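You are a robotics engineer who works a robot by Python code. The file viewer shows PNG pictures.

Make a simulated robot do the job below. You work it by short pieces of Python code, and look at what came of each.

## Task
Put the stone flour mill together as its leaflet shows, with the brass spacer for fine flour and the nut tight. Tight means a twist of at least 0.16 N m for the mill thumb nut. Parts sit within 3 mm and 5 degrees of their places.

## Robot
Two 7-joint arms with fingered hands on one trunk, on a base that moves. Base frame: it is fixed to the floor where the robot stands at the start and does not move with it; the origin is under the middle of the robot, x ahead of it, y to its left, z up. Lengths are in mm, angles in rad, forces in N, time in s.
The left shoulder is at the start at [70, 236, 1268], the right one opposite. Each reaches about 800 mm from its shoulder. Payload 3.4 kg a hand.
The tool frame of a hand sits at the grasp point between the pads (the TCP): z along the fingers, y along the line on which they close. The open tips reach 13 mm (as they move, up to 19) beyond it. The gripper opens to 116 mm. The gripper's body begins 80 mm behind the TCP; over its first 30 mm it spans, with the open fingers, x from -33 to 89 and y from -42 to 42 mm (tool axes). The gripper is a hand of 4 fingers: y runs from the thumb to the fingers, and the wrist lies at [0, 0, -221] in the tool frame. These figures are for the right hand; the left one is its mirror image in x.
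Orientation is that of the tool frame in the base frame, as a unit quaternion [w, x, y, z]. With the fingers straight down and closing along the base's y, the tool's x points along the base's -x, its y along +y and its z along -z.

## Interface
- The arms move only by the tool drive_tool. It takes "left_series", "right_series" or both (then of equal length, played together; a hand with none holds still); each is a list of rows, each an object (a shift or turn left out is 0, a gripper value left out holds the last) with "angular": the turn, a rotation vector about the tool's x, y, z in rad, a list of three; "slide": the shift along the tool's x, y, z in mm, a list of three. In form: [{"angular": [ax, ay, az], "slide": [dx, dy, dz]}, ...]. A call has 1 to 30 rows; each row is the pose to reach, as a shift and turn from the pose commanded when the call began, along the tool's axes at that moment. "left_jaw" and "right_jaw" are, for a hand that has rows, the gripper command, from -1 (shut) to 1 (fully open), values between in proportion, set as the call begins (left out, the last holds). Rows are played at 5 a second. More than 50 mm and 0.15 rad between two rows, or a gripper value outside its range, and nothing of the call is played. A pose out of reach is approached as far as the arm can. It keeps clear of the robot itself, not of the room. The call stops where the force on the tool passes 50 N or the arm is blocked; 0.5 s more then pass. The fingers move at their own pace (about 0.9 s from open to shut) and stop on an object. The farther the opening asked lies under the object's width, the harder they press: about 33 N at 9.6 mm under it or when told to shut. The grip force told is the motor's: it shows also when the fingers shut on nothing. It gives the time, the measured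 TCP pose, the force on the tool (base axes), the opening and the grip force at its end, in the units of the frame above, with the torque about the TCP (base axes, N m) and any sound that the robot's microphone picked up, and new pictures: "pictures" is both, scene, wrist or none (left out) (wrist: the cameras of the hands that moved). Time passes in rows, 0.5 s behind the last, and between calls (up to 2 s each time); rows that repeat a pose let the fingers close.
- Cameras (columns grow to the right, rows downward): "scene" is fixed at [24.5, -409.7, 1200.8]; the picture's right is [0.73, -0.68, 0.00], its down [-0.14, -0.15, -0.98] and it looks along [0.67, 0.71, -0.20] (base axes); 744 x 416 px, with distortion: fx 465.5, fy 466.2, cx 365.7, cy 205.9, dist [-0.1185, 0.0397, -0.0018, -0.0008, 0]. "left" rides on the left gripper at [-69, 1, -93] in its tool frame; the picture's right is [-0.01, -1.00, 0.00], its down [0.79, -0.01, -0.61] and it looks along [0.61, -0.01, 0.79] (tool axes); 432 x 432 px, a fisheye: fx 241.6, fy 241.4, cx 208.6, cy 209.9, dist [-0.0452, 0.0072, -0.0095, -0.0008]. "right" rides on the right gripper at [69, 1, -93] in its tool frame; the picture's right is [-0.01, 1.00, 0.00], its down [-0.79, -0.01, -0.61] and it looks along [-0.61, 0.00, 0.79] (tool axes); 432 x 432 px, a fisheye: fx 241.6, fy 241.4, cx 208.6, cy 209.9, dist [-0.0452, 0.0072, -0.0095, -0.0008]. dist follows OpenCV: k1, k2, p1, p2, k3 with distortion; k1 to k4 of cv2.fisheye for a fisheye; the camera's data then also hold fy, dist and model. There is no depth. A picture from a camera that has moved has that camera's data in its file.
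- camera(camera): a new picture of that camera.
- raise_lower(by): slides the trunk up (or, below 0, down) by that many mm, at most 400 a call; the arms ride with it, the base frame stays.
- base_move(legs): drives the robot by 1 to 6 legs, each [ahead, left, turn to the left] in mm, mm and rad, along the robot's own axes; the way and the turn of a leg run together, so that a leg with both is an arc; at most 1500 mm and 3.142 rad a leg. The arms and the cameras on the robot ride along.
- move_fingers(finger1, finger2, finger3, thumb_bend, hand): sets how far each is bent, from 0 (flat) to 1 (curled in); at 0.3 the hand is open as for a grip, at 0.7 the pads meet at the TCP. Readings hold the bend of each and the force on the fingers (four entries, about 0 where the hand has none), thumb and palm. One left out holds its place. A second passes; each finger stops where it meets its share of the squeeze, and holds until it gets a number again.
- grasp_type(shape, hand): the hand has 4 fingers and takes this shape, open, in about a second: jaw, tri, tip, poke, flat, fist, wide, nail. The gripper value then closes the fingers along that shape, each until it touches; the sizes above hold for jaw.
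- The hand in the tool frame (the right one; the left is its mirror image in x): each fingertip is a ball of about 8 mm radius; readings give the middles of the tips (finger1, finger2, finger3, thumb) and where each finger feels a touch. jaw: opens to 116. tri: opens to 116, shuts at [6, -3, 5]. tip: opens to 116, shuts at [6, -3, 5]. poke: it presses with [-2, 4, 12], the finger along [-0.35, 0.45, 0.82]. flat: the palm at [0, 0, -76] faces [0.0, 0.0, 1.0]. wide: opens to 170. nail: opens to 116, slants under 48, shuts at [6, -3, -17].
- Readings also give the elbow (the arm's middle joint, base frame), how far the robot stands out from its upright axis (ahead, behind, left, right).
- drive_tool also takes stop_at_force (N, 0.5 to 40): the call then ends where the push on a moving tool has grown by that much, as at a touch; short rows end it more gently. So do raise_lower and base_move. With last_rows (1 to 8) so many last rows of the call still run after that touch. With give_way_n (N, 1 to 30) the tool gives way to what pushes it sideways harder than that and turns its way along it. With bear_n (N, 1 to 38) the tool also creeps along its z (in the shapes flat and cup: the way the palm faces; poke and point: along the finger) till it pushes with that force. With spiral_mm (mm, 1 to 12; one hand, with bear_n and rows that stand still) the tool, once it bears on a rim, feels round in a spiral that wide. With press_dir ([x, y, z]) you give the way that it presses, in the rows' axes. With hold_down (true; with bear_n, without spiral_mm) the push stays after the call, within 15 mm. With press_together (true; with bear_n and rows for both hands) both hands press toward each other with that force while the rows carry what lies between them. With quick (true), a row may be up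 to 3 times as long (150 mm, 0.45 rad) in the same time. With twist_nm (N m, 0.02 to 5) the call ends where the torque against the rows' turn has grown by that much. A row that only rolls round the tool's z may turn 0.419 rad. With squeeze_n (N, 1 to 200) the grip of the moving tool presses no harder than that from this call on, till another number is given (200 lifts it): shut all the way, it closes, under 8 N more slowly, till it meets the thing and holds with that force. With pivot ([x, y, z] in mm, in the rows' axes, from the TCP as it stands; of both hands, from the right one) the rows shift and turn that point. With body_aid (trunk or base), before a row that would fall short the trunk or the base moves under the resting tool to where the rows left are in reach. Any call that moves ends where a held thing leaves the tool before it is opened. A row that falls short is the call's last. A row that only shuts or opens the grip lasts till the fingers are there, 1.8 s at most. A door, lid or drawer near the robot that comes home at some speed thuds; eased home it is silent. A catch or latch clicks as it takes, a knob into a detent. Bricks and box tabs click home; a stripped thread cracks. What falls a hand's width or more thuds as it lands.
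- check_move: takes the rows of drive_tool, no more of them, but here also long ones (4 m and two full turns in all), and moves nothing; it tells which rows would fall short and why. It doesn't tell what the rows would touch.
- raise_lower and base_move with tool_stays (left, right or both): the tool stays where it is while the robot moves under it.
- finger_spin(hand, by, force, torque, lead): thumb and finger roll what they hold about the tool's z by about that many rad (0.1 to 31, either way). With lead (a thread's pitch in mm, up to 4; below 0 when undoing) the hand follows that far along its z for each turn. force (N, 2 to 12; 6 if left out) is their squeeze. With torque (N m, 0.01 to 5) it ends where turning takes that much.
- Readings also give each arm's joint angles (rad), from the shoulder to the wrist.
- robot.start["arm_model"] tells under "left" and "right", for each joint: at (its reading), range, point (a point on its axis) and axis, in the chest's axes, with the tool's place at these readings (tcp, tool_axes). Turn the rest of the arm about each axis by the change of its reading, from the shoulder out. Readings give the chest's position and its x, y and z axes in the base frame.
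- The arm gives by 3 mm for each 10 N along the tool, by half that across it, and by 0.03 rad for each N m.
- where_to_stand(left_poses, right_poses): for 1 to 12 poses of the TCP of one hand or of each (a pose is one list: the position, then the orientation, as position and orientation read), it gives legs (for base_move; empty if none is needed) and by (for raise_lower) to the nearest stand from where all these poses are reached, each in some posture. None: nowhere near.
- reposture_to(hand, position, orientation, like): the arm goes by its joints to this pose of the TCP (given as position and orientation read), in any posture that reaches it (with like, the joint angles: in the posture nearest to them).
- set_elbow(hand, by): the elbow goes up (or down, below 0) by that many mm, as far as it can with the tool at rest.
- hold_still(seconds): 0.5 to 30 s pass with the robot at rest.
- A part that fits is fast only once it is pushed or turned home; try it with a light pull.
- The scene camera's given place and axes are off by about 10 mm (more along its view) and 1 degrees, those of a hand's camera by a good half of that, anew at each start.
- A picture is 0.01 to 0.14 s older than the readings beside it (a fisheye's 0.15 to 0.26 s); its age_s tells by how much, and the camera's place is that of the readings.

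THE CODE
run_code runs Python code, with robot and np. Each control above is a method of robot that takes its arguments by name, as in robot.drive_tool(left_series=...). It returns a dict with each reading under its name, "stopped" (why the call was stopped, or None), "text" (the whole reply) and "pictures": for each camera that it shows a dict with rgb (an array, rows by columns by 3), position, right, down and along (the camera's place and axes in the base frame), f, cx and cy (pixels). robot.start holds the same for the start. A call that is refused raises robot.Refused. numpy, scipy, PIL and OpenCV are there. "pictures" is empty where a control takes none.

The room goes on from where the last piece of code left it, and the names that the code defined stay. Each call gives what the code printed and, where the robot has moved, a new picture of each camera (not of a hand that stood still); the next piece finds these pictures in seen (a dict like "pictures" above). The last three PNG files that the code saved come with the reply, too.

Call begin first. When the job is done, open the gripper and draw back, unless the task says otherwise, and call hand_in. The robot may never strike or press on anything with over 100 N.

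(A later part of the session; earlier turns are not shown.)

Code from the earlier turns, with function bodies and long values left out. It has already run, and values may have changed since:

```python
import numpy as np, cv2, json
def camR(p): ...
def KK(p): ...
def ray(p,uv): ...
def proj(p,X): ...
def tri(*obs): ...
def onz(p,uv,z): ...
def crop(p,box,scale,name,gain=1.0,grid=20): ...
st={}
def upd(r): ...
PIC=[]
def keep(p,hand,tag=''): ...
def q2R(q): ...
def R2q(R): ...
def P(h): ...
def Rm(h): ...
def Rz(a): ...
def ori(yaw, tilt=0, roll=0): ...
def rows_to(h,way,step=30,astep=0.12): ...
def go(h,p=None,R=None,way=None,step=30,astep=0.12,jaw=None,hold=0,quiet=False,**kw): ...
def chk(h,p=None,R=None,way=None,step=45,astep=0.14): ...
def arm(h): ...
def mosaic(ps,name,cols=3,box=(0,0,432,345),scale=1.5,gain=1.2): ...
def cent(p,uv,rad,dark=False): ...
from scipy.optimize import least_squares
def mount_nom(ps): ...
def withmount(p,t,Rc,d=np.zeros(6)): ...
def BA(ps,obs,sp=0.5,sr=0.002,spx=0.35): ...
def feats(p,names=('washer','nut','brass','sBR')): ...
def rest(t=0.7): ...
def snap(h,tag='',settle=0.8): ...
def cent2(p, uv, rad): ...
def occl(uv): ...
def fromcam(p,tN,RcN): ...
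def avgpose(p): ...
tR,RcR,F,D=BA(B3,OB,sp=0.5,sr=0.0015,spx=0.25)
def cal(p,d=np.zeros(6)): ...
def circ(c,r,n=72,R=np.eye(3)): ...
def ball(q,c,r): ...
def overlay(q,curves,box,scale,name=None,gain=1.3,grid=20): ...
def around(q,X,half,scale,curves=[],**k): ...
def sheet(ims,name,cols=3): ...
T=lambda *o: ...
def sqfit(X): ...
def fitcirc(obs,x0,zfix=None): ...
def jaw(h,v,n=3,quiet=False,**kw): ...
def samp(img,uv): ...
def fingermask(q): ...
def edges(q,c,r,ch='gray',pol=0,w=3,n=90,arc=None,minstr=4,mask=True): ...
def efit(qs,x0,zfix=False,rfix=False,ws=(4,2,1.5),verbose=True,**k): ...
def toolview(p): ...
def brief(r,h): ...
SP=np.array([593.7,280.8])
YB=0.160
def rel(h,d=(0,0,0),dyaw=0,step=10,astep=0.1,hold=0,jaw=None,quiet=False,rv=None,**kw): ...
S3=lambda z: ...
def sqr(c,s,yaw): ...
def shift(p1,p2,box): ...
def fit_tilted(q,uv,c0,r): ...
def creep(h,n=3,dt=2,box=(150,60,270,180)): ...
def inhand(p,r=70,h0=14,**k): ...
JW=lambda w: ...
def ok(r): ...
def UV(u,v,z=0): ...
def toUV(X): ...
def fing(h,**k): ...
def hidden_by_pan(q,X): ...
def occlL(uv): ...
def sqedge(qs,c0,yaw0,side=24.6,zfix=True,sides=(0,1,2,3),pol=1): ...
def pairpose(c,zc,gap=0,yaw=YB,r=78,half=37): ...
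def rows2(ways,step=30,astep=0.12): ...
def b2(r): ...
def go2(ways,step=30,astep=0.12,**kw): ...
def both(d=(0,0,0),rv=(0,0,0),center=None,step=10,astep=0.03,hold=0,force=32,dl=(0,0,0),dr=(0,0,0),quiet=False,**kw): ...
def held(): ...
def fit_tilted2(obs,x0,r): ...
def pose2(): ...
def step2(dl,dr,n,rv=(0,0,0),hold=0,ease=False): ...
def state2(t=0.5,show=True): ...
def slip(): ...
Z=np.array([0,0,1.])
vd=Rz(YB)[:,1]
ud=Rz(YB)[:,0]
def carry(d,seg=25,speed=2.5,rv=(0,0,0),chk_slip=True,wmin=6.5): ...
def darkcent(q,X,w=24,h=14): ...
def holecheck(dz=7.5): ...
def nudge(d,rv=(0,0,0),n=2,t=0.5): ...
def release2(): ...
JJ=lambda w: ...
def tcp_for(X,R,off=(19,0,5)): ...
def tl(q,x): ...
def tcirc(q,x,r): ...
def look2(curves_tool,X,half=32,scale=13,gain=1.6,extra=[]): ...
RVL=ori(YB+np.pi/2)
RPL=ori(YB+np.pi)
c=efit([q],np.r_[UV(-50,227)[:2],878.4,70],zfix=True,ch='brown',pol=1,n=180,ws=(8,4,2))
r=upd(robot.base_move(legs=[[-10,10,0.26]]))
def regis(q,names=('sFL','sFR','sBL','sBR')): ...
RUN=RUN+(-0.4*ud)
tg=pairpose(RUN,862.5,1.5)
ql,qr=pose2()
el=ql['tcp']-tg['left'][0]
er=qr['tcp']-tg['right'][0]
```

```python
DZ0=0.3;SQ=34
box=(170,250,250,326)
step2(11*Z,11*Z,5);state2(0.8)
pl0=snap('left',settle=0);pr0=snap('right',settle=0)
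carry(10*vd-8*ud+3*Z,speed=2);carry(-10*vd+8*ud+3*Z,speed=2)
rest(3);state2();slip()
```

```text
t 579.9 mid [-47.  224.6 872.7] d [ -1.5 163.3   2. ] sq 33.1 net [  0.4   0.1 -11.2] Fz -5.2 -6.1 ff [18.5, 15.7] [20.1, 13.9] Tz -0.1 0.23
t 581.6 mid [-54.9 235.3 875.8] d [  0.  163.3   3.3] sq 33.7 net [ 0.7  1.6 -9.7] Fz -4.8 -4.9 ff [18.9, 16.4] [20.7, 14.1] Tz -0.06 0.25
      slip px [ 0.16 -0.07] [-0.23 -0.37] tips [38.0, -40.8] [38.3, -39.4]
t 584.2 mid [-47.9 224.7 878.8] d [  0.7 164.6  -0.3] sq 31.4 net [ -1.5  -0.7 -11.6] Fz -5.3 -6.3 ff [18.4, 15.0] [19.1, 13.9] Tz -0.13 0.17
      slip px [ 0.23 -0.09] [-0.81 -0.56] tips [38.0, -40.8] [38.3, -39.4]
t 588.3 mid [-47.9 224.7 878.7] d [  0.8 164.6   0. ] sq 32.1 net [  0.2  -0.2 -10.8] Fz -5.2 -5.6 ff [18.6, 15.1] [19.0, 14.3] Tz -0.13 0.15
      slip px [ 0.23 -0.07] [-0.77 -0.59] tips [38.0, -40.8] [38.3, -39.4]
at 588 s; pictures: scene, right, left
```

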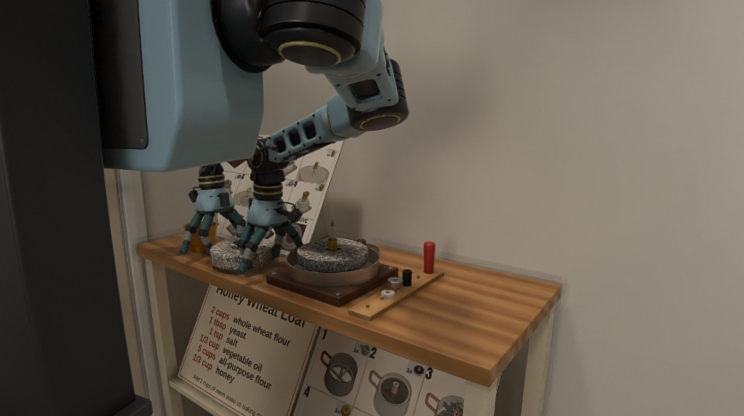

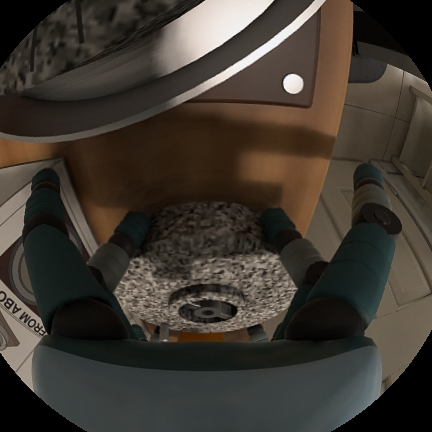

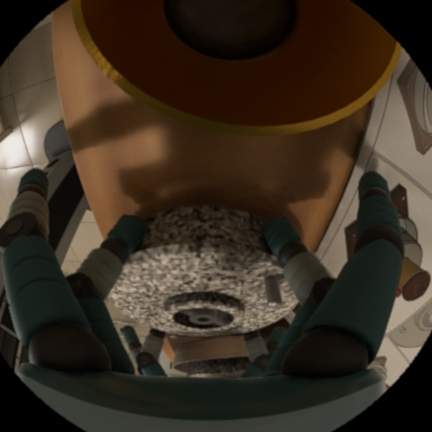

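```python
carry(127*Z,seg=32,speed=3.6,wmin=8)
m=toUV((P('left')+P('right'))/2)
carry(-m[0]*ud-m[1]*vd,seg=24,speed=3.0,wmin=8)
ql,qr=cal(PIC[-2]),cal(PIC[-1]);mid=(ql['tcp']+qr['tcp'])/2;print(toUV(mid));regis(ql);regis(qr)
top=mid+[0,0,22.5]
sheet([overlay(q,[circ(top,4.5),circ(top,10.5),circ(top-[0,0,10.5],70),circ(top-[0,0,40],70)],(165,280,245,340),11,gain=2,grid=10) for q in(ql,qr)],'a.png',2)
```

```text
t 590.6 mid [-46.8 224.1 910.1] d [ -2.1 164.2   1.8] sq 34.2 net [ 1.6  0.5 -9.7] Fz -4.7 -5.0 ff [19.5, 15.9] [20.0, 14.8] Tz -0.14 0.16
t 592.7 mid [-47.  224.1 942. ] d [ -2.2 161.1  -2.3] sq 31.0 net [ -0.1   0.8 -11.4] Fz -5.8 -5.6 ff [16.8, 17.0] [15.9, 17.6] Tz -0.11 0.08
t 594.8 mid [-48.  224.4 974.3] d [ -1.5 160.9   2. ] sq 33.5 net [ -0.1   0.4 -10.4] Fz -5.2 -5.2 ff [18.0, 18.3] [17.0, 18.9] Tz -0.14 0.05
t 596.9 mid [ -48.1  224.4 1005. ] d [ -2.6 161.2   0.5] sq 34.2 net [  0.1  -0.5 -10.7] Fz -5.0 -5.7 ff [19.3, 18.1] [16.7, 20.2] Tz -0.19 0.01
      slip px [-7.04 -0.21] [ 8.76 -2.99] tips [43.1, -36.5] [47.9, -36.7]
t 599.6 mid [ -42.9  201.3 1005.6] d [ -2.5 160.1   0.3] sq 32.1 net [  1.4   0.4 -10.6] Fz -5.3 -5.3 ff [18.8, 16.9] [15.5, 19.7] Tz -0.22 -0.03
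t 601.7 mid [ -37.5  179.2 1005. ] d [ -2.5 160.   -1.9] sq 34.6 net [  0.1   0.2 -11.7] Fz -6.2 -5.5 ff [18.5, 18.5] [17.0, 19.6] Tz -0.12 0.04
t 603.7 mid [ -33.1  157.6 1005.6] d [ -2.9 161.4   2.4] sq 35.1 net [  0.7  -0.6 -10.2] Fz -4.4 -5.8 ff [20.1, 18.4] [16.8, 21.3] Tz -0.19 -0.04
t 605.6 mid [ -28.   134.5 1005.8] d [ -2.5 161.    0.5] sq 32.3 net [ -1.5  -0.5 -11.1] Fz -5.1 -6.0 ff [19.1, 17.2] [15.5, 20.2] Tz -0.2 -0.06
t 607.7 mid [ -24.1  111.4 1005.3] d [ -0.6 158.7  -0.6] sq 35.2 net [ -1.6  -0.1 -10.8] Fz -4.8 -6.0 ff [19.7, 18.4] [16.5, 21.1] Tz -0.19 -0.03
t 609.7 mid [ -18.2   88.1 1005.9] d [ -1.  160.1   0. ] sq 33.3 net [  0.6  -0.8 -11.3] Fz -5.4 -5.9 ff [19.8, 16.5] [15.1, 21.1] Tz -0.31 -0.11
t 611.8 mid [ -14.2   65.7 1005. ] d [ -2.1 160.4   0.8] sq 33.1 net [-1.1 -0.6 -9.5] Fz -4.2 -5.3 ff [19.9, 17.2] [15.6, 20.9] Tz -0.21 -0.11
t 613.9 mid [  -8.8   43.4 1005.7] d [ -0.8 159.9   0.2] sq 34.1 net [ -0.6  -0.5 -10.4] Fz -4.7 -5.7 ff [20.1, 17.7] [16.0, 21.5] Tz -0.23 -0.06
t 616.0 mid [  -3.3   20.8 1006. ] d [ -0.5 159.5   1. ] sq 34.8 net [ -0.6   0.6 -10. ] Fz -4.8 -5.2 ff [19.9, 18.2] [16.3, 21.6] Tz -0.2 -0.1
t 617.9 mid [   0.7   -1.9 1005.6] d [ -0.1 160.    1. ] sq 31.8 net [  1.4  -0.4 -11.4] Fz -5.3 -6.1 ff [19.0, 16.4] [15.0, 20.4] Tz -0.26 -0.07
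      slip px [-7.55 -1.83] [ 8.03 -3.82] tips [45.7, -36.5] [47.9, -37.7]
[   0.5   -2.3 1006.1]
   left sFL [-1.   0.3]
   left sBL [-0.2  0. ]
   right sFR [-0.5 -0.9]
   right sBR [-0.6 -0.5]
at 618 s; pictures: scene, right, left, a.png
```

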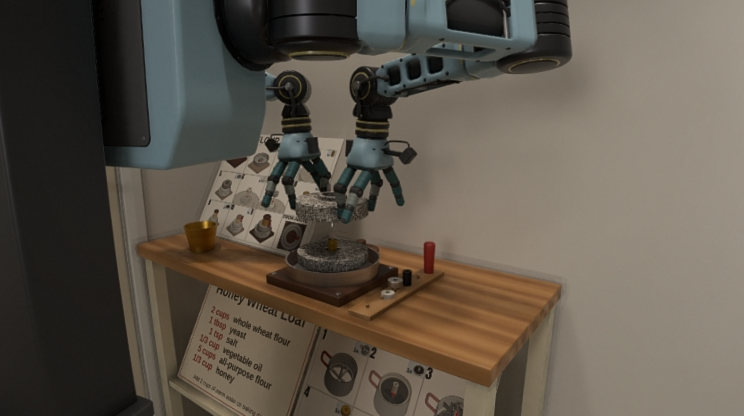

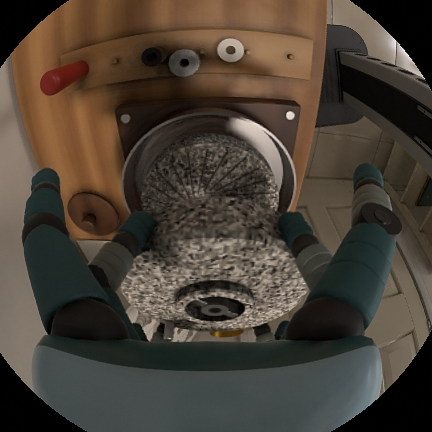

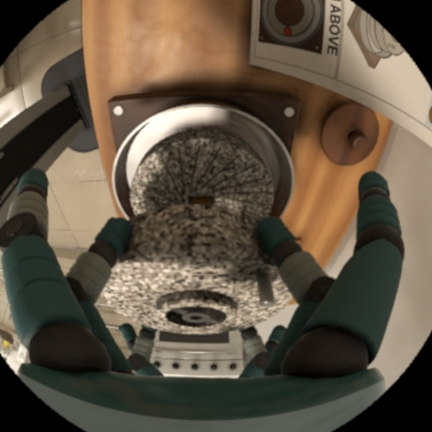

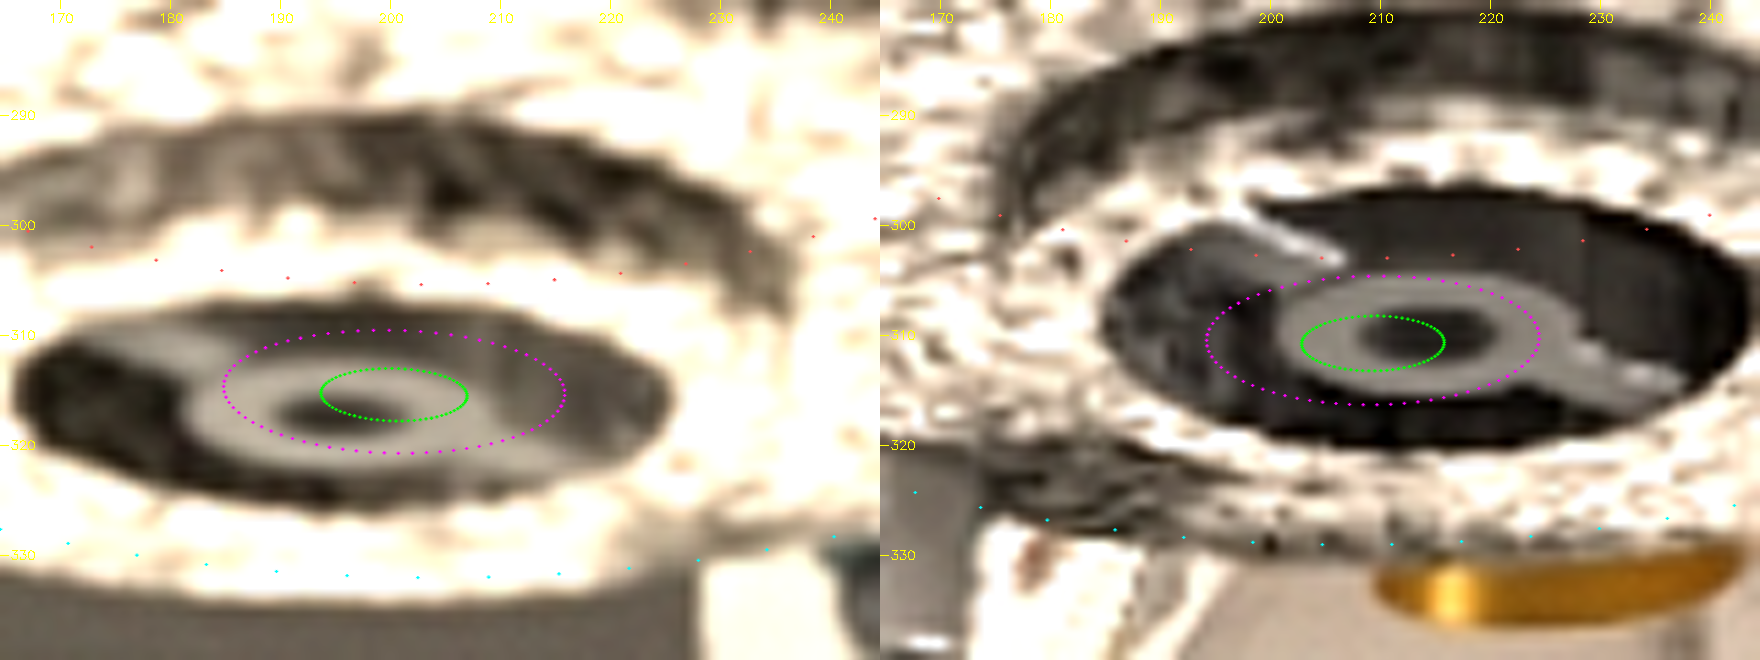

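```python
def refine(p,names=('sFL','sFR','sBL','sBR'),sp=1.0,sr=0.002):
    q=cal(p);ob=[]
    for n in names:
        uv=proj(q,F[n])
        if occl(uv) or hidden_by_pan(q,F[n]) or np.hypot(*(uv-[208,210]))>205: continue
        c_=cent2(q,uv,7.5*241/np.linalg.norm(F[n]-q['position']))
        if c_ is not None and np.linalg.norm(c_-uv)<4: ob.append((F[n],c_))
    if not ob: return q
    def res(d):
        k=cal(p,d);return np.r_[np.concatenate([(proj(k,X)-u)/0.25 for X,u in ob]),d[:3]/sp,d[3:]/sr]
    return cal(p,least_squares(res,np.zeros(6),x_scale=[1,1,1,.002,.002,.002]).x)
def holecent(q,uv,a=9,b=3.6):
    g=q['rgb'].astype(np.float32).mean(2);uv=np.array(uv,float)
    for it in range(4):
        X,Y=np.meshgrid(np.arange(-a,a+.01,.25),np.arange(-b,b+.01,.25));m=(X/a)**2+(Y/b)**2<=1
        w=samp(g,np.stack([X+uv[0],Y+uv[1]],-1));lo=np.percentile(w[m],8);hi_=np.percentile(w[m],85)
        k=np.clip((hi_-w)/(hi_-lo)*2.5-0.75,0,1)*m;uv=uv+[(k*X).sum()/k.sum(),(k*Y).sum()/k.sum()]
    return uv
UL=np.array([195.7,317.2]);UR=np.array([214.3,310.0])
def hubpos():
    global UL,UR
    rest(0.5);pl=snap('left',settle=0);pr=snap('right',settle=0)
    kl,kr=refine(pl),refine(pr);UL=holecent(kl,UL);UR=holecent(kr,UR)
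    a=tri((kl,UL),(kr,UR));b=tri((cal(pl),UL),(cal(pr),UR))
    print('hub',toUV(a[0]),a[1],'raw',toUV(b[0]),'mid',toUV((cal(pl)['tcp']+cal(pr)['tcp'])/2),UL.round(1),UR.round(1));return toUV(a[0]),kl,kr
h_,kl,kr=hubpos()
nudge(-h_[0]*ud-h_[1]*vd-12*Z,n=5)
h_,kl,kr=hubpos()
top=UV(*h_)
sheet([overlay(q,[circ(top,4.5),circ(top,21),circ(top-[0,0,10.5],70),circ(top-[0,0,39.8],70)],(100,185,310,340),4.5,gain=1.7) for q in(kl,kr)],'a.png',2)
```

```text
hub [  -2.3   -3.7 1028.9] [0.2, 0.2] raw [  -3.    -4.8 1029.1] mid [   0.5   -2.3 1006.1] [195.4 317.4] [214.5 310. ]
t 620.8 mid [  3.5   2.6 993.9] d [  0.4 159.9   0.6] sq 31.8 net [ -0.2   0.2 -11.3] Fz -5.4 -5.9 ff [18.3, 17.1] [15.2, 19.8] Tz -0.17 -0.06
hub [   0.3    0.8 1017. ] [0.3, 0.2] raw [  -0.2    0.8 1017.4] mid [  3.4   2.3 994.4] [195.5 317.8] [214.6 309.5]
at 621 s; pictures: scene, right, left, a.png
```

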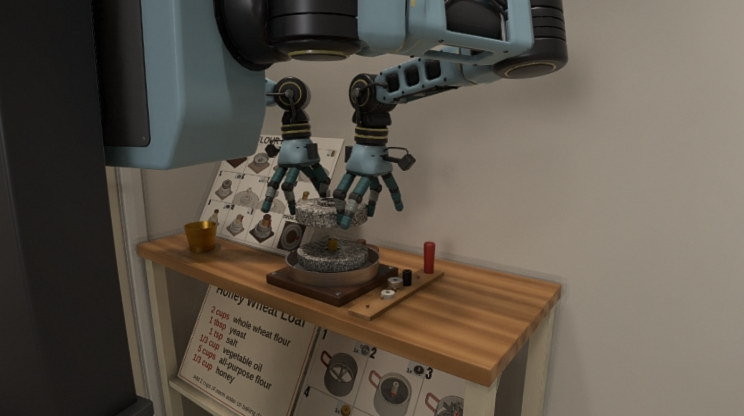

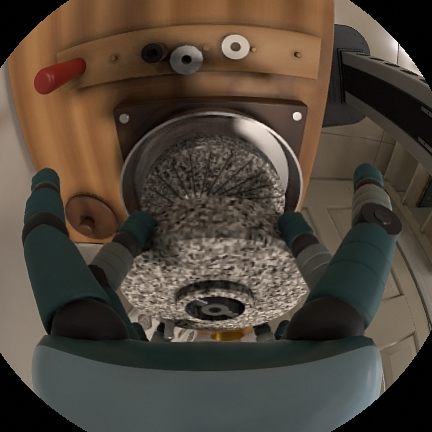

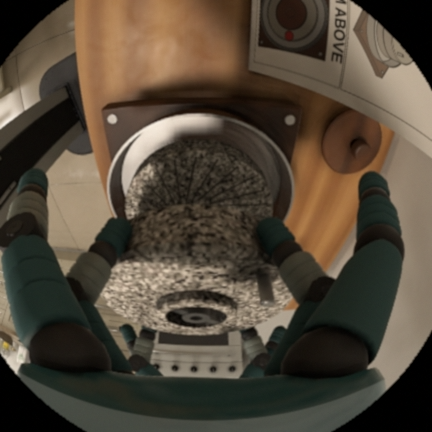

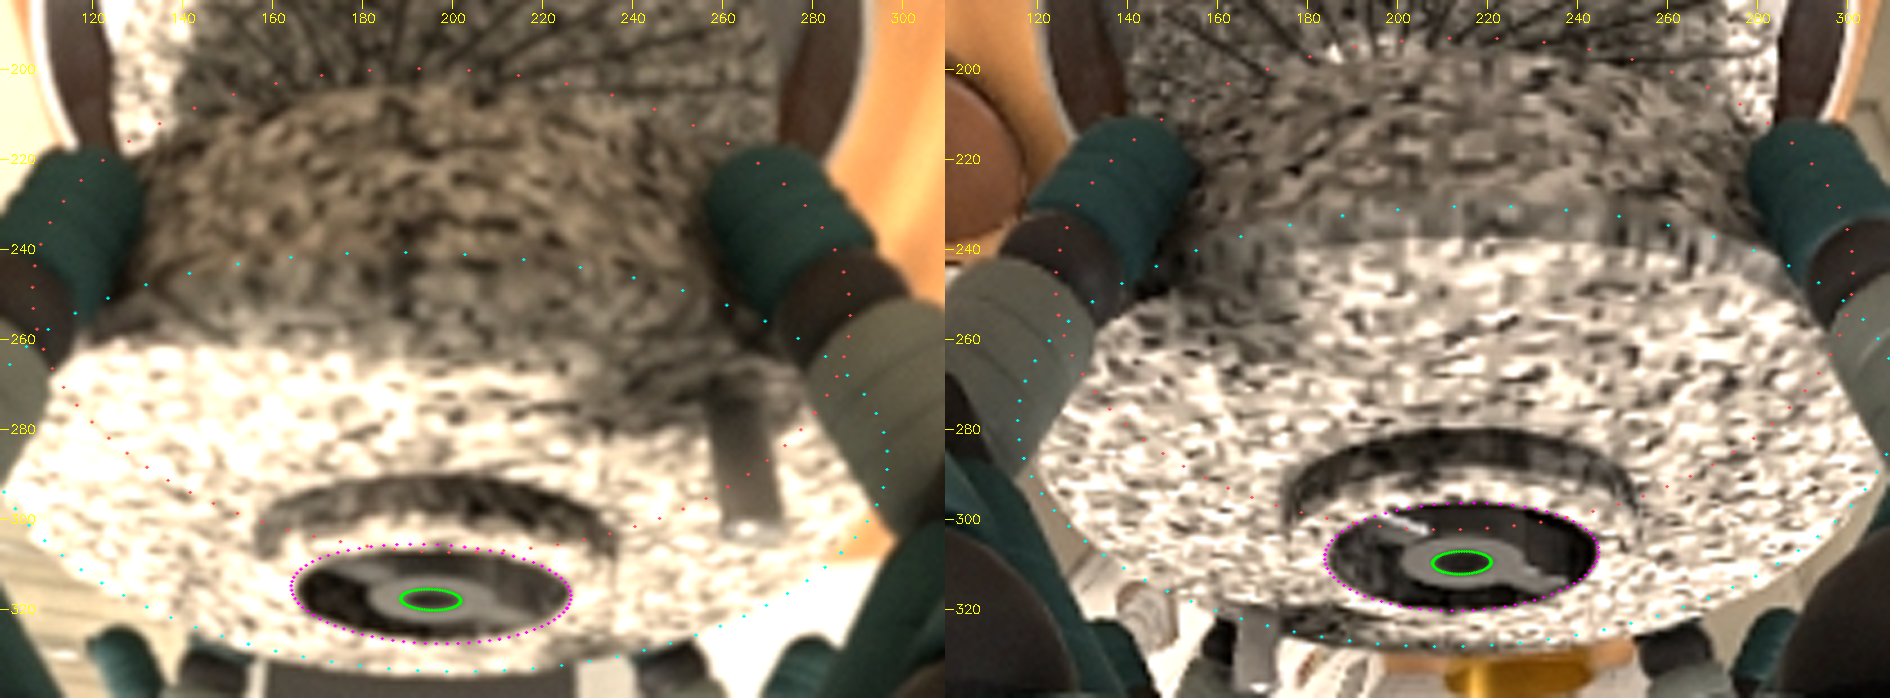

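```python
nudge(-0.1*ud-0.8*vd-12*Z,n=5,t=0)
h_,kl,kr=hubpos()
nudge(-0.6*h_[0]*ud-0.6*h_[1]*vd-3*Z,n=2,t=0)
h_,kl,kr=hubpos()
for i in range(10):
    sq,net=nudge(-1.8*Z,n=1,t=0)
    if net[2]>-6.5 or np.hypot(net[0],net[1])>5: break
state2(0.5);h_,kl,kr=hubpos()
```

```text
t 622.7 mid [  3.    1.7 981.5] d [  1.8 161.   -0.6] sq 30.8 net [ -1.6   0.3 -12.3] Fz -6.2 -6.1 ff [18.0, 16.2] [14.3, 19.5] Tz -0.21 -0.08
hub [  -0.2   -0.6 1004.8] [0.4, 0.4] raw [  -0.3   -0.1 1004.4] mid [  3.2   1.6 981.6] [195.4 317.9] [214.4 309.3]
t 623.9 mid [  2.7   1.9 979.2] d [ -1.  159.7   0.6] sq 32.1 net [ -0.6  -1.5 -11.7] Fz -5.6 -6.1 ff [18.3, 17.3] [15.5, 20.0] Tz -0.2 -0.03
hub [  -0.3   -0.1 1001.9] [0.4, 0.4] raw [  -0.6    0.6 1002. ] mid [  3.    1.7 978.9] [195.5 317.9] [214.6 309.3]
t 625.1 mid [  2.6   1.3 977.7] d [ -0.4 160.4   1. ] sq 33.3 net [ -0.1   0.7 -11.6] Fz -4.9 -6.7 ff [19.2, 17.3] [15.5, 20.5] Tz -0.21 -0.06
t 625.7 mid [  3.5   1.3 975.4] d [ -2.  160.3   2.1] sq 32.6 net [ -0.6   0.6 -10.6] Fz -5.1 -5.5 ff [19.1, 17.5] [15.8, 20.7] Tz -0.23 -0.05
t 626.5 mid [  3.3   1.1 972.5] d [ -0.9 159.4   3.2] sq 32.5 net [  0.3  -0.2 -11.6] Fz -5.3 -6.3 ff [19.1, 17.1] [15.4, 20.5] Tz -0.29 -0.06
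t 627.1 mid [  4.4   1.2 971.8] d [ -1.1 161.2   1.7] sq 32.5 net [  0.5   1.1 -10.9] Fz -4.1 -6.8 ff [18.6, 17.4] [15.5, 20.1] Tz -0.21 -0.1
t 627.7 mid [  3.1   0.8 969.8] d [  0.  160.3   2.1] sq 32.6 net [  1.5   0.9 -12. ] Fz -5.9 -6.1 ff [18.9, 17.4] [15.7, 20.5] Tz -0.23 -0.03
t 628.3 mid [  3.    1.7 967.8] d [ -0.9 160.6   1.9] sq 30.6 net [ 1.6  0.6 -9.7] Fz -4.3 -5.4 ff [18.5, 16.4] [14.4, 19.9] Tz -0.2 -0.12
t 628.8 mid [  3.2   1.1 966. ] d [ -1.  161.4   0.7] sq 31.6 net [  0.9  -0.7 -12.1] Fz -6.1 -6.0 ff [18.2, 17.1] [15.2, 19.5] Tz -0.14 -0.02
t 629.4 mid [  3.9   1.1 964.5] d [ -1.3 161.    2. ] sq 31.7 net [  0.3  -0.  -11.9] Fz -5.1 -6.8 ff [19.0, 17.6] [15.9, 20.3] Tz -0.18 -0.01
t 630.2 mid [  3.4   2.3 962. ] d [  0.5 160.5   1.8] sq 32.8 net [ -0.5  -0.3 -10.9] Fz -4.5 -6.4 ff [19.1, 17.7] [16.0, 20.6] Tz -0.18 -0.03
t 630.7 mid [  3.6   1.6 960.4] d [ -1.  162.1   1.6] sq 32.6 net [-1.3 -1.2 -8.8] Fz -4.4 -4.4 ff [19.1, 17.3] [15.6, 20.5] Tz -0.23 -0.11
t 631.2 mid [  3.2   1.5 960.4] d [ -1.1 162.    1.6] sq 32.4 net [ -0.1   0.1 -11.5] Fz -5.5 -5.9 ff [18.8, 17.3] [15.4, 20.2] Tz -0.2 -0.09
hub [  0.1  -0.2 983.4] [0.2, 0.2] raw [ -0.5   0.3 983. ] mid [  3.1   1.8 960.6] [195.4 317.5] [214.5 309.3]
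at 632 s; pictures: scene, right, left
```

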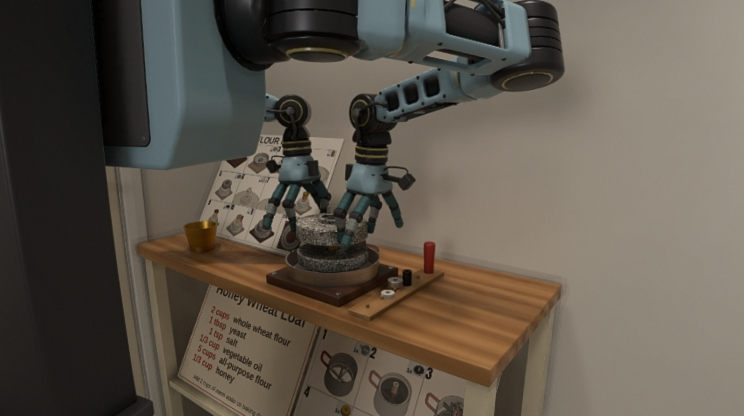

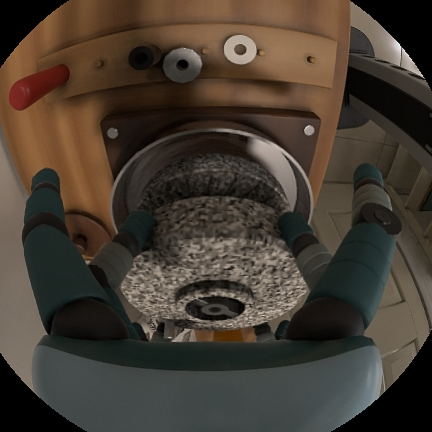

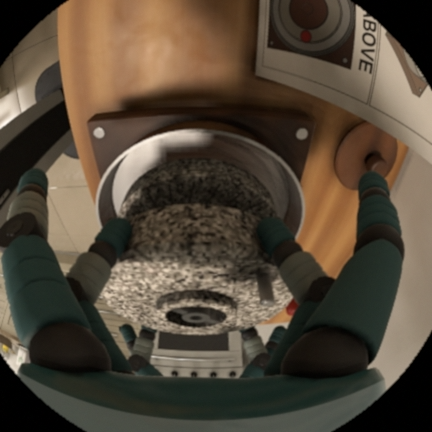

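```python
for i in range(16):
    lat=np.clip(net[:2]*0.06,-0.3,0.3) if np.hypot(*net[:2])>2 else np.zeros(2)
    sq,net=nudge(-2.4*Z+lat[0]*ud+lat[1]*vd,n=1,t=0)
    if net[2]>-1.5 or np.hypot(net[0],net[1])>8: break
state2(0.5);ql,qr=pose2()
sheet([overlay(q,[circ(S3(957),10.5),circ(S3(978.6),3.3)],(150,270,260,345),8,gain=1.7,grid=10) for q in(ql,qr)],'a.png',2)
```

```text
t 632.3 mid [  3.    1.4 958.4] d [ -1.4 160.5   0.4] sq 31.8 net [  1.    0.  -10.6] Fz -5.0 -5.6 ff [19.2, 16.6] [14.8, 20.6] Tz -0.28 -0.08
t 632.9 mid [  3.3   1.7 956.2] d [ -0.1 160.9   0.7] sq 32.5 net [ 0.8 -0.3 -9.6] Fz -4.8 -4.8 ff [19.4, 17.1] [14.8, 20.9] Tz -0.23 -0.14
t 633.5 mid [  3.2   1.8 954.4] d [ -1.4 160.2   2.2] sq 31.8 net [ -0.    0.4 -11.4] Fz -6.1 -5.3 ff [18.5, 17.0] [15.3, 19.9] Tz -0.2 -0.06
t 634.1 mid [  3.3   1.5 952. ] d [  0.9 160.9   1.3] sq 32.4 net [  2.2  -1.1 -11.2] Fz -5.4 -5.8 ff [19.3, 17.0] [15.1, 20.6] Tz -0.24 -0.11
t 634.6 mid [  3.8   2.  949. ] d [  1.9 159.2   1.5] sq 33.1 net [ -0.2   1.3 -10.4] Fz -4.6 -5.8 ff [19.5, 17.2] [15.6, 20.5] Tz -0.23 -0.03
t 635.2 mid [  3.    1.5 946.4] d [ -1.3 160.8   0.7] sq 32.5 net [  0.5   0.2 -11.2] Fz -5.4 -5.8 ff [19.1, 17.0] [15.6, 20.3] Tz -0.21 -0.04
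t 635.9 mid [  3.8   1.3 943.4] d [ -0.3 159.7  -0.7] sq 31.8 net [  0.9  -0.2 -10.9] Fz -4.9 -6.0 ff [19.0, 16.8] [15.4, 20.1] Tz -0.25 -0.08
t 636.5 mid [  3.9   1.  942. ] d [ -0.8 160.5  -1.5] sq 30.9 net [  0.1  -0.8 -11.8] Fz -6.0 -5.8 ff [19.1, 16.6] [15.1, 19.9] Tz -0.19 -0.05
t 637.1 mid [  3.1   2.1 939.8] d [ -0.  159.2   0.9] sq 30.5 net [ -0.1  -0.4 -11.3] Fz -6.0 -5.3 ff [18.3, 16.5] [15.0, 19.4] Tz -0.23 -0.06
t 637.9 mid [  4.6   2.1 937.4] d [ -0.4 159.9   1.3] sq 31.1 net [ -0.2  -0.3 -11.6] Fz -5.7 -5.9 ff [18.7, 16.7] [15.2, 19.8] Tz -0.21 -0.05
t 638.4 mid [  3.9   2.1 934.8] d [ -0.  159.9   0.5] sq 31.8 net [-0.1  0.9 -8.7] Fz -5.0 -3.7 ff [18.9, 17.1] [15.4, 20.1] Tz -0.21 -0.04
t 638.8 mid [  4.1   1.2 933.6] d [  0.7 160.6  -0.7] sq 32.6 net [-1.8 -1.7 -6.4] Fz -4.5 -1.9 ff [19.0, 17.5] [15.8, 20.4] Tz -0.19 -0.06
t 639.4 mid [  3.5   1.5 933.8] d [  0.  160.1  -0.1] sq 33.1 net [ 0.4 -1.3  4.8] Fz 1.1 3.7 ff [19.0, 17.7] [16.0, 20.7] Tz -0.2 -0.07
t 639.9 mid [  3.6   1.5 933.8] d [ -0.2 160.2  -0.1] sq 33.3 net [ 0.7 -0.9  4.9] Fz 1.2 3.8 ff [19.1, 17.5] [16.0, 20.6] Tz -0.21 -0.08
at 641 s; pictures: scene, right, left, a.png
```

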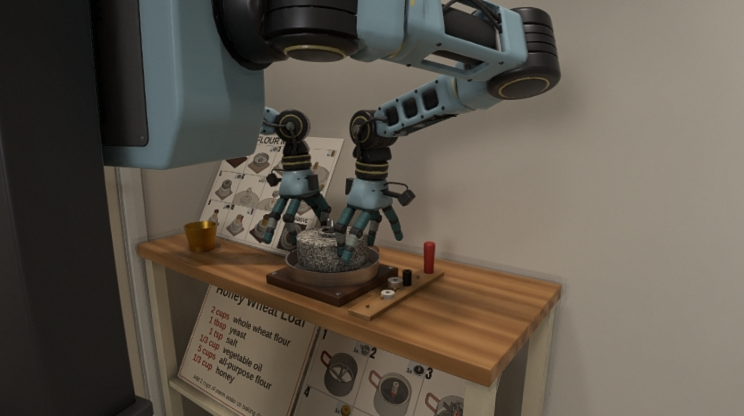

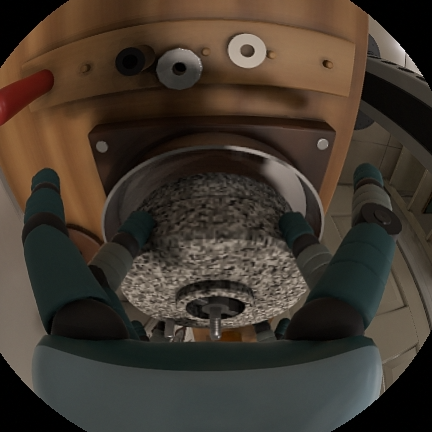

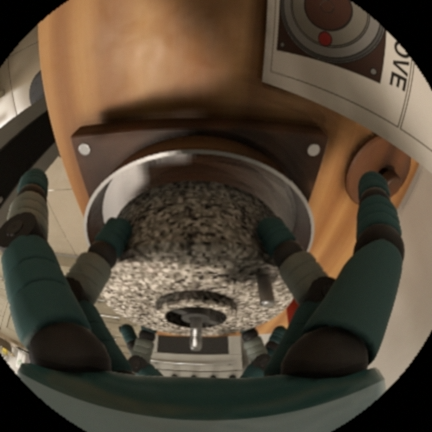

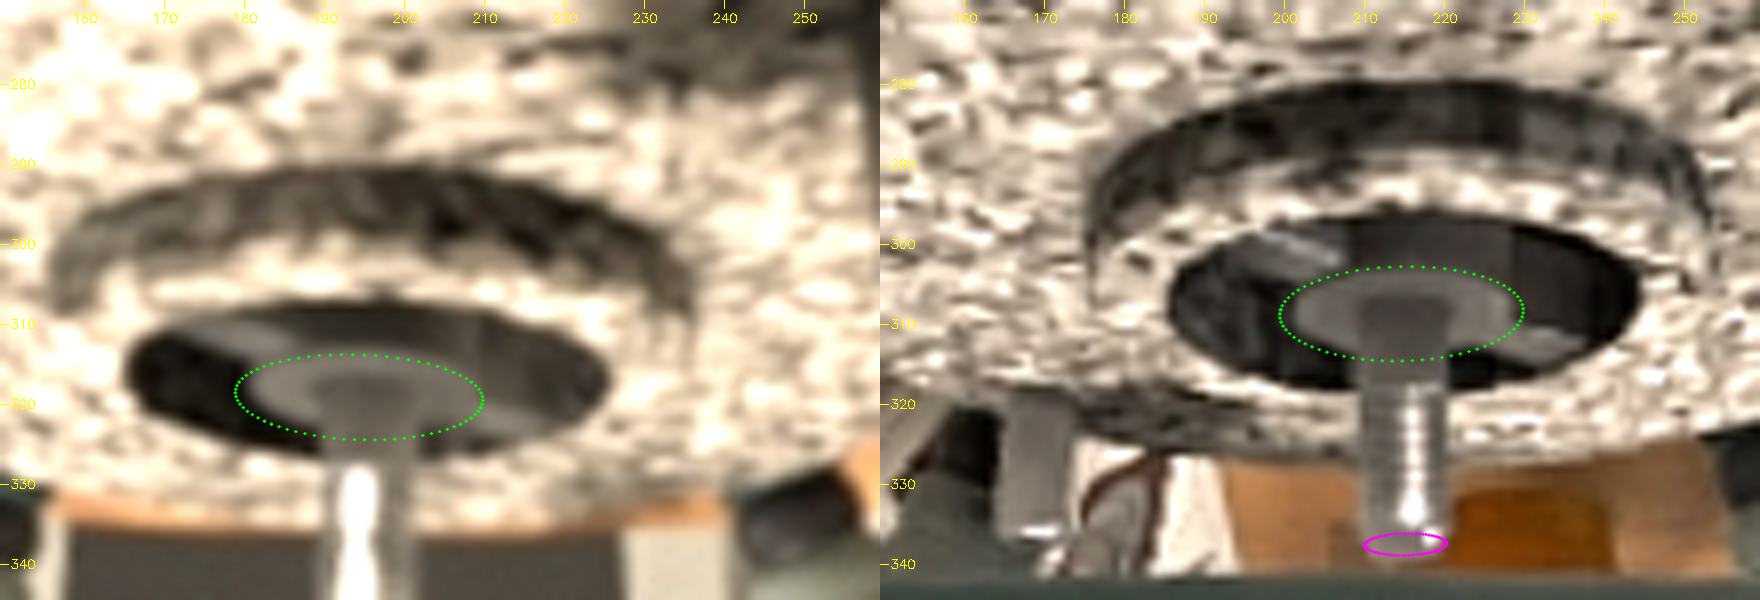

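```python
step2(1*Z,1*Z,1)
for i in range(8):
    try: step2(3.5*vd,-3.5*vd,2)
    except RuntimeError as e: pass
    sq,_=state2(0)
    if np.linalg.norm(P('left')-P('right'))>182:break
step2(3*vd+95*Z,-3*vd+95*Z,8)
ql,qr=pose2()
sheet([overlay(q,[circ(S3(946),70),circ(S3(956.5),10.5)],(110,130,310,320),4.5,gain=1.3) for q in(ql,qr)],'a.png',2)
```

```text
t 641.7 mid [  3.7   1.5 933.9] d [ -0.2 160.8   0. ] sq 23.1 net [ 0.9  0.4 -0.1] Fz -1.6 1.5 ff [14.7, 13.4] [11.4, 16.0] Tz -0.16 -0.09
t 642.6 mid [  2.7   2.2 933.4] d [ -0.1 162.1  -0.9] sq 12.5 net [-4.7  0.  -5.7] Fz -4.2 -1.5 ff [9.4, 6.0] [6.1, 7.6] Tz -0.17 -0.04
t 643.6 mid [  2.5   0.9 932.6] d [ -2.1 163.4   0.7] sq 5.9 net [ 1.4  0.1 -1.5] Fz -0.8 -0.7 ff [6.5, 4.9] [4.2, 5.8] Tz -0.07 -0.05
t 644.6 mid [  1.    1.7 933.6] d [ -0.3 170.2  -0.8] sq 3.4 net [-4.8  1.3 -2.1] Fz -1.0 -1.1 ff [5.0, 0.0] [2.3, 1.2] Tz -0.2 0.03
left t 645.8 p [580.6, 368.5, 932.1] yaw 1.724 z [ 0.016 -0.104 -0.994] F [-2.4, 1.4, -1.1] T [-0.01, -0.01, -0.06] w 152.5 g 1.5
   >> 
right t 645.8 p [609.1, 196.2, 934.7] yaw 1.735 z [-0.012  0.1   -0.995] F [-1.1, -0.9, 0.6] T [0.03, 0.0, 0.09] w 153.1 g 0.7
   >> 
   >> stopped in row 2 (right hand): the held thing left the tool; the commanded pose is now the measured one
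t 645.8 mid [  1.4   1.3 933.4] d [ -0.7 174.6  -2.6] sq 1.2 net [-3.4  1.1 -0.5] Fz -1.1 0.6 ff [2.3, 0.1] [1.8, 0.1] Tz -0.06 0.09
t 647.4 mid [  1.    1.7 933.3] d [  0.4 181.8   0. ] sq -0.6 net [-0.1 -0.2  0.2] Fz 0.0 0.2 ff [0.2, 0.1] [0.2, 0.0] Tz -0.02 -0.01
t 648.4 mid [  1.    3.4 933.2] d [  0.7 189.8   0.6] sq -0.1 net [-0.1 -0.5 -1.2] Fz -0.7 -0.5 ff [0.0, 0.0] [0.0, 0.1] Tz 0.01 0.01
at 651 s; pictures: scene, right, left, a.png
```

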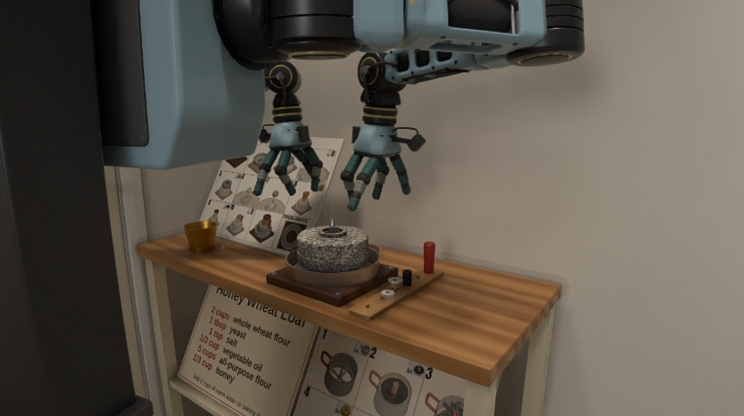

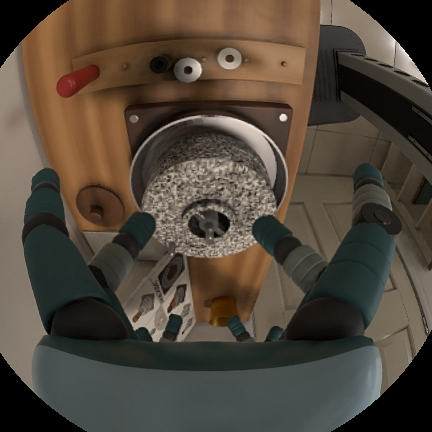

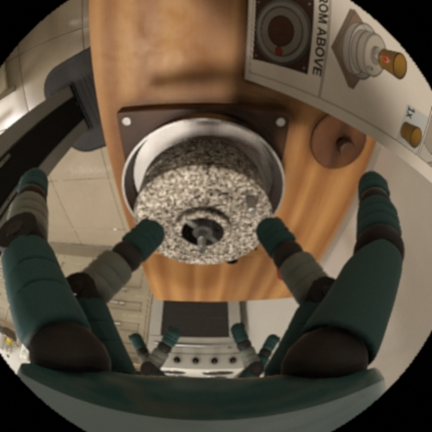

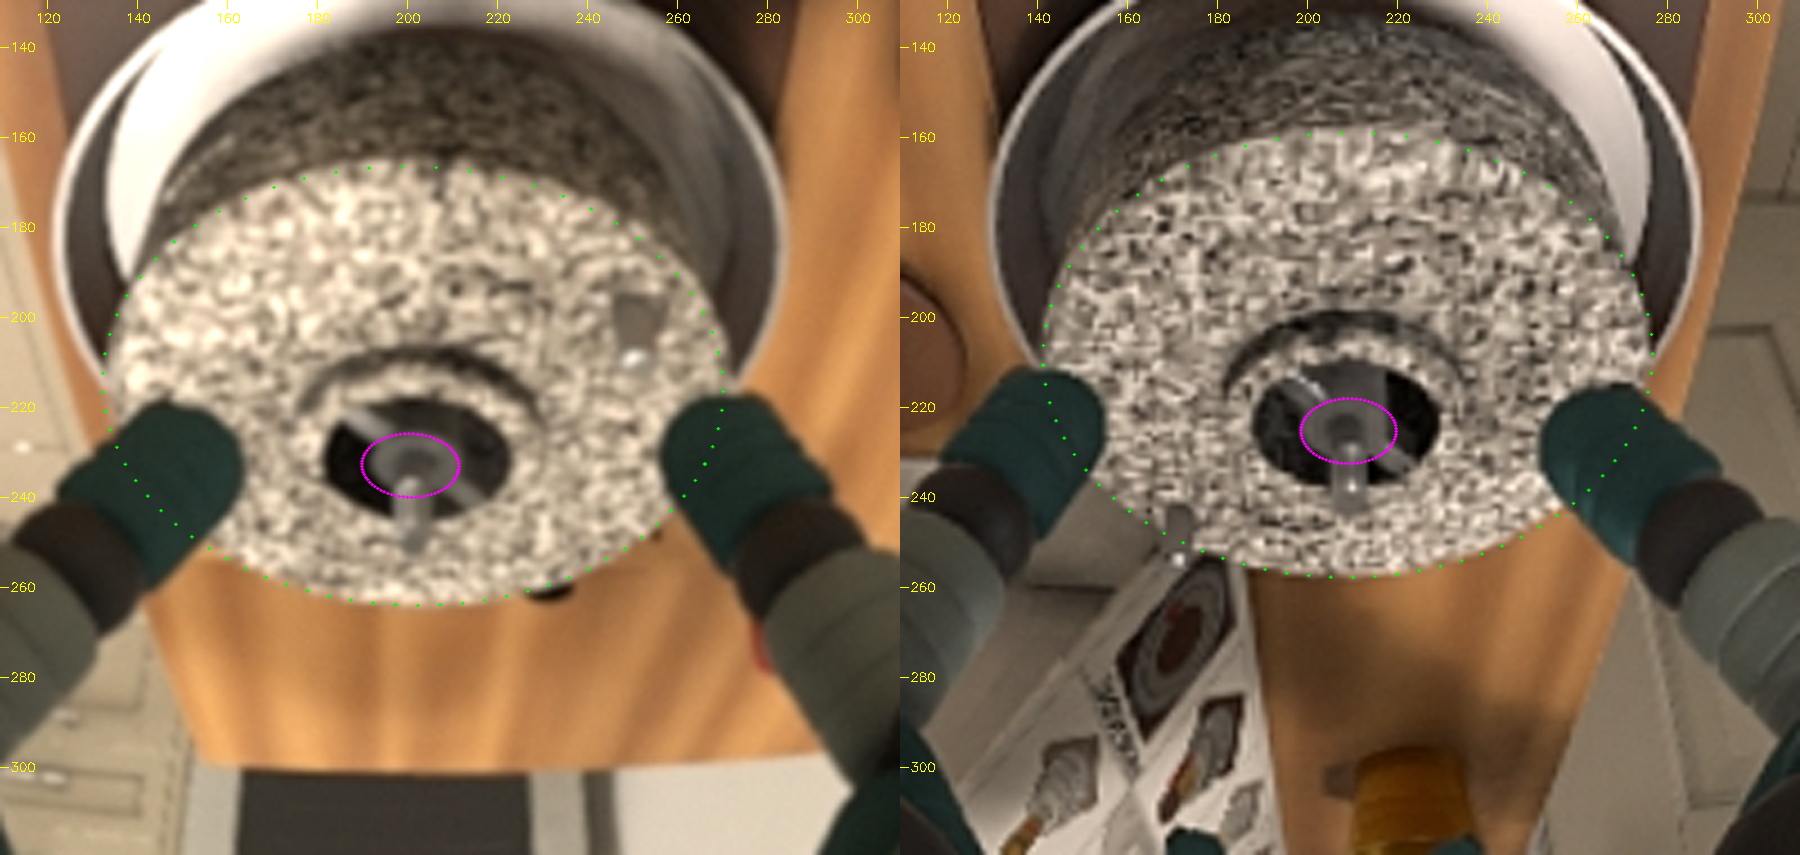

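```python
pg=tri((ql,(250.3,210)),(qr,(171.5,253.5)));u_=toUV(pg[0]);a0=np.arctan2(u_[1],u_[0]);print(pg,u_,np.degrees(a0))
ok(go('left',UV(-70,290,1080),RVL,step=20,jaw=1))
Y0=YB+a0+np.pi
upd(robot.grasp_type(shape='wide',hand='right'))
ok(go('right',way=[(S3(1030),ori(YB+2.7)),(S3(1030),ori(Y0))],astep=0.13,jaw=JW(156)));arm('right')
p=snap('right');q=refine(p);print(toUV(q['tcp']))
ok(rel('right',S3(936)-q['tcp'],step=6,stop_at_force=4))
p=snap('right');q=cal(p);print(toUV(q['tcp']))
jaw('right',-1,8,squeeze_n=5);print(st.get('right_touch'))
```

```text
(array([629.4, 325.1, 963.2]), [0.6, 0.5]) [ 42.3  38.  963.2] 41.93478499978334
left t 653.9 p [477.7, 555.3, 1080.3] yaw 1.727 z [ 0.    -0.003 -1.   ] F [-0.1, -0.3, -0.7] T [0.01, 0.0, -0.01] w 115.5 g 0.2
right t 659.3 p [592.1, 281.1, 1028.9] yaw -2.248 z [ 0.  0. -1.] F [0.6, -0.4, 0.7] T [0.01, -0.02, -0.01] w 157.0 g 0.2
right [1.576, 0.473, -1.698, 1.74, -1.588, 1.443, -0.799] elbow [590.1, -26.9, 1287.6] chest [160.9, 160.6, 1292.5] out [537.0, 263.0, 525.0, 397.0]
[  -0.3    0.1 1029.4]
right t 665.2 p [594.6, 280.2, 936.8] yaw -2.250 z [-0.003  0.001 -1.   ] F [0.3, 1.2, -0.5] T [-0.01, -0.02, -0.01] w 157.0 g 0.1
[  1.5  -0.9 936.5]
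right t 668.6 p [594.5, 280.3, 937.3] yaw -2.250 z [-0.002 -0.001 -1.   ] F [-0.16, -0.1, 1.14] T [-0.04, 0.02, 0.01] w 139.6 g 5.4
   tips [[18.9, 74.0, 0.1], [-19.5, 74.6, -0.2], [-19.7, -77.3, -1.8], [18.1, -76.6, -2.8]] ff [4.0, 3.8, 4.6, 0.0, 3.1, 0.1] bend [0.22, 0.22, 0.19, 0.32]
[[17.3, 64.8, -6.0], [-17.9, 65.2, -6.0], [-16.6, -69.2, -5.8], [16.2, -68.9, -6.1]]
at 669 s; pictures: scene, right, left
```

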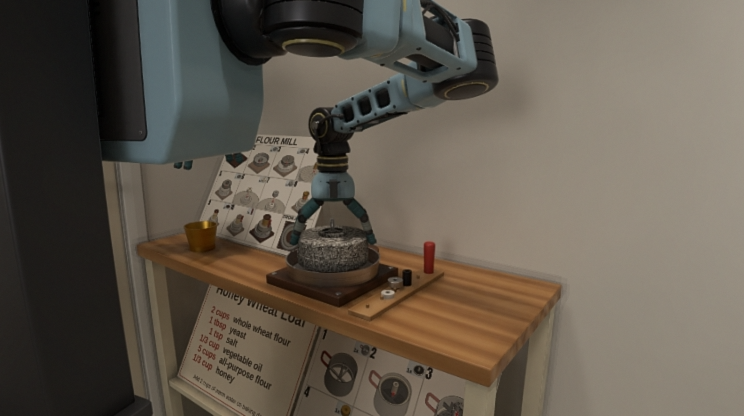

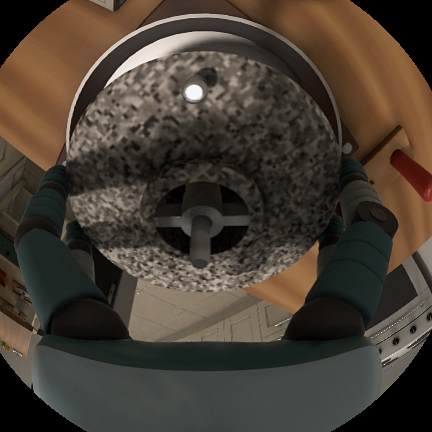

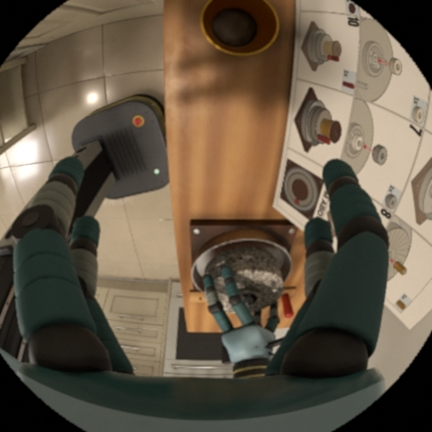

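```python
def spin(h,ang,pivot,n,dz=0,**kw):
    rows=[{'angular':[0,0,ang*i/n],'slide':[0,0,dz*i/n]} for i in range(1,n+1)]
    r=upd(robot.drive_tool(**{h+'_series':rows},pivot=list(map(float,pivot)),**kw));brief(r,h);return r
spin('right',a0+np.pi/2,(0,-1.8,0),26,twist_nm=0.5)
rest(0.7)
jaw('right',JW(156),3,squeeze_n=200)
rel('right',(0,0,60),step=10)
p=snap('right');q=refine(p)
PEG0=UV(0,-57,964)
around(q,UV(0,-30,955),70,7,[circ(PEG0,3.5),circ(UV(0,-57,946),4),circ(S3(978.6),3)],name='a.png')
```

```text
right t 674.4 p [591.0, 281.2, 938.2] yaw 1.729 z [ 0.003 -0.003 -1.   ] F [-0.8, 3.0, 1.2] T [0.0, -0.04, 0.05] w 140.2 g 5.0
right t 676.9 p [591.1, 280.7, 937.6] yaw 1.729 z [ 0.    -0.003 -1.   ] F [-0.12, 1.22, 0.47] T [0.02, -0.03, -0.01] w 154.4 g 0.1
   tips [[18.7, 85.8, -8.8], [-18.6, 86.9, -9.0], [-19.0, -87.0, -8.3], [18.7, -84.9, -6.8]] ff [0.1, 0.0, 0.0, 0.0, 0.0, 0.1] bend [0.08, 0.07, 0.07, 0.29]
right t 678.7 p [590.7, 278.8, 995.9] yaw 1.729 z [ 0.    -0.003 -1.   ] F [-0.5, -0.1, 0.2] T [0.0, 0.03, 0.01] w 153.9 g 0.1
at 680 s; pictures: scene, right, a.png
```

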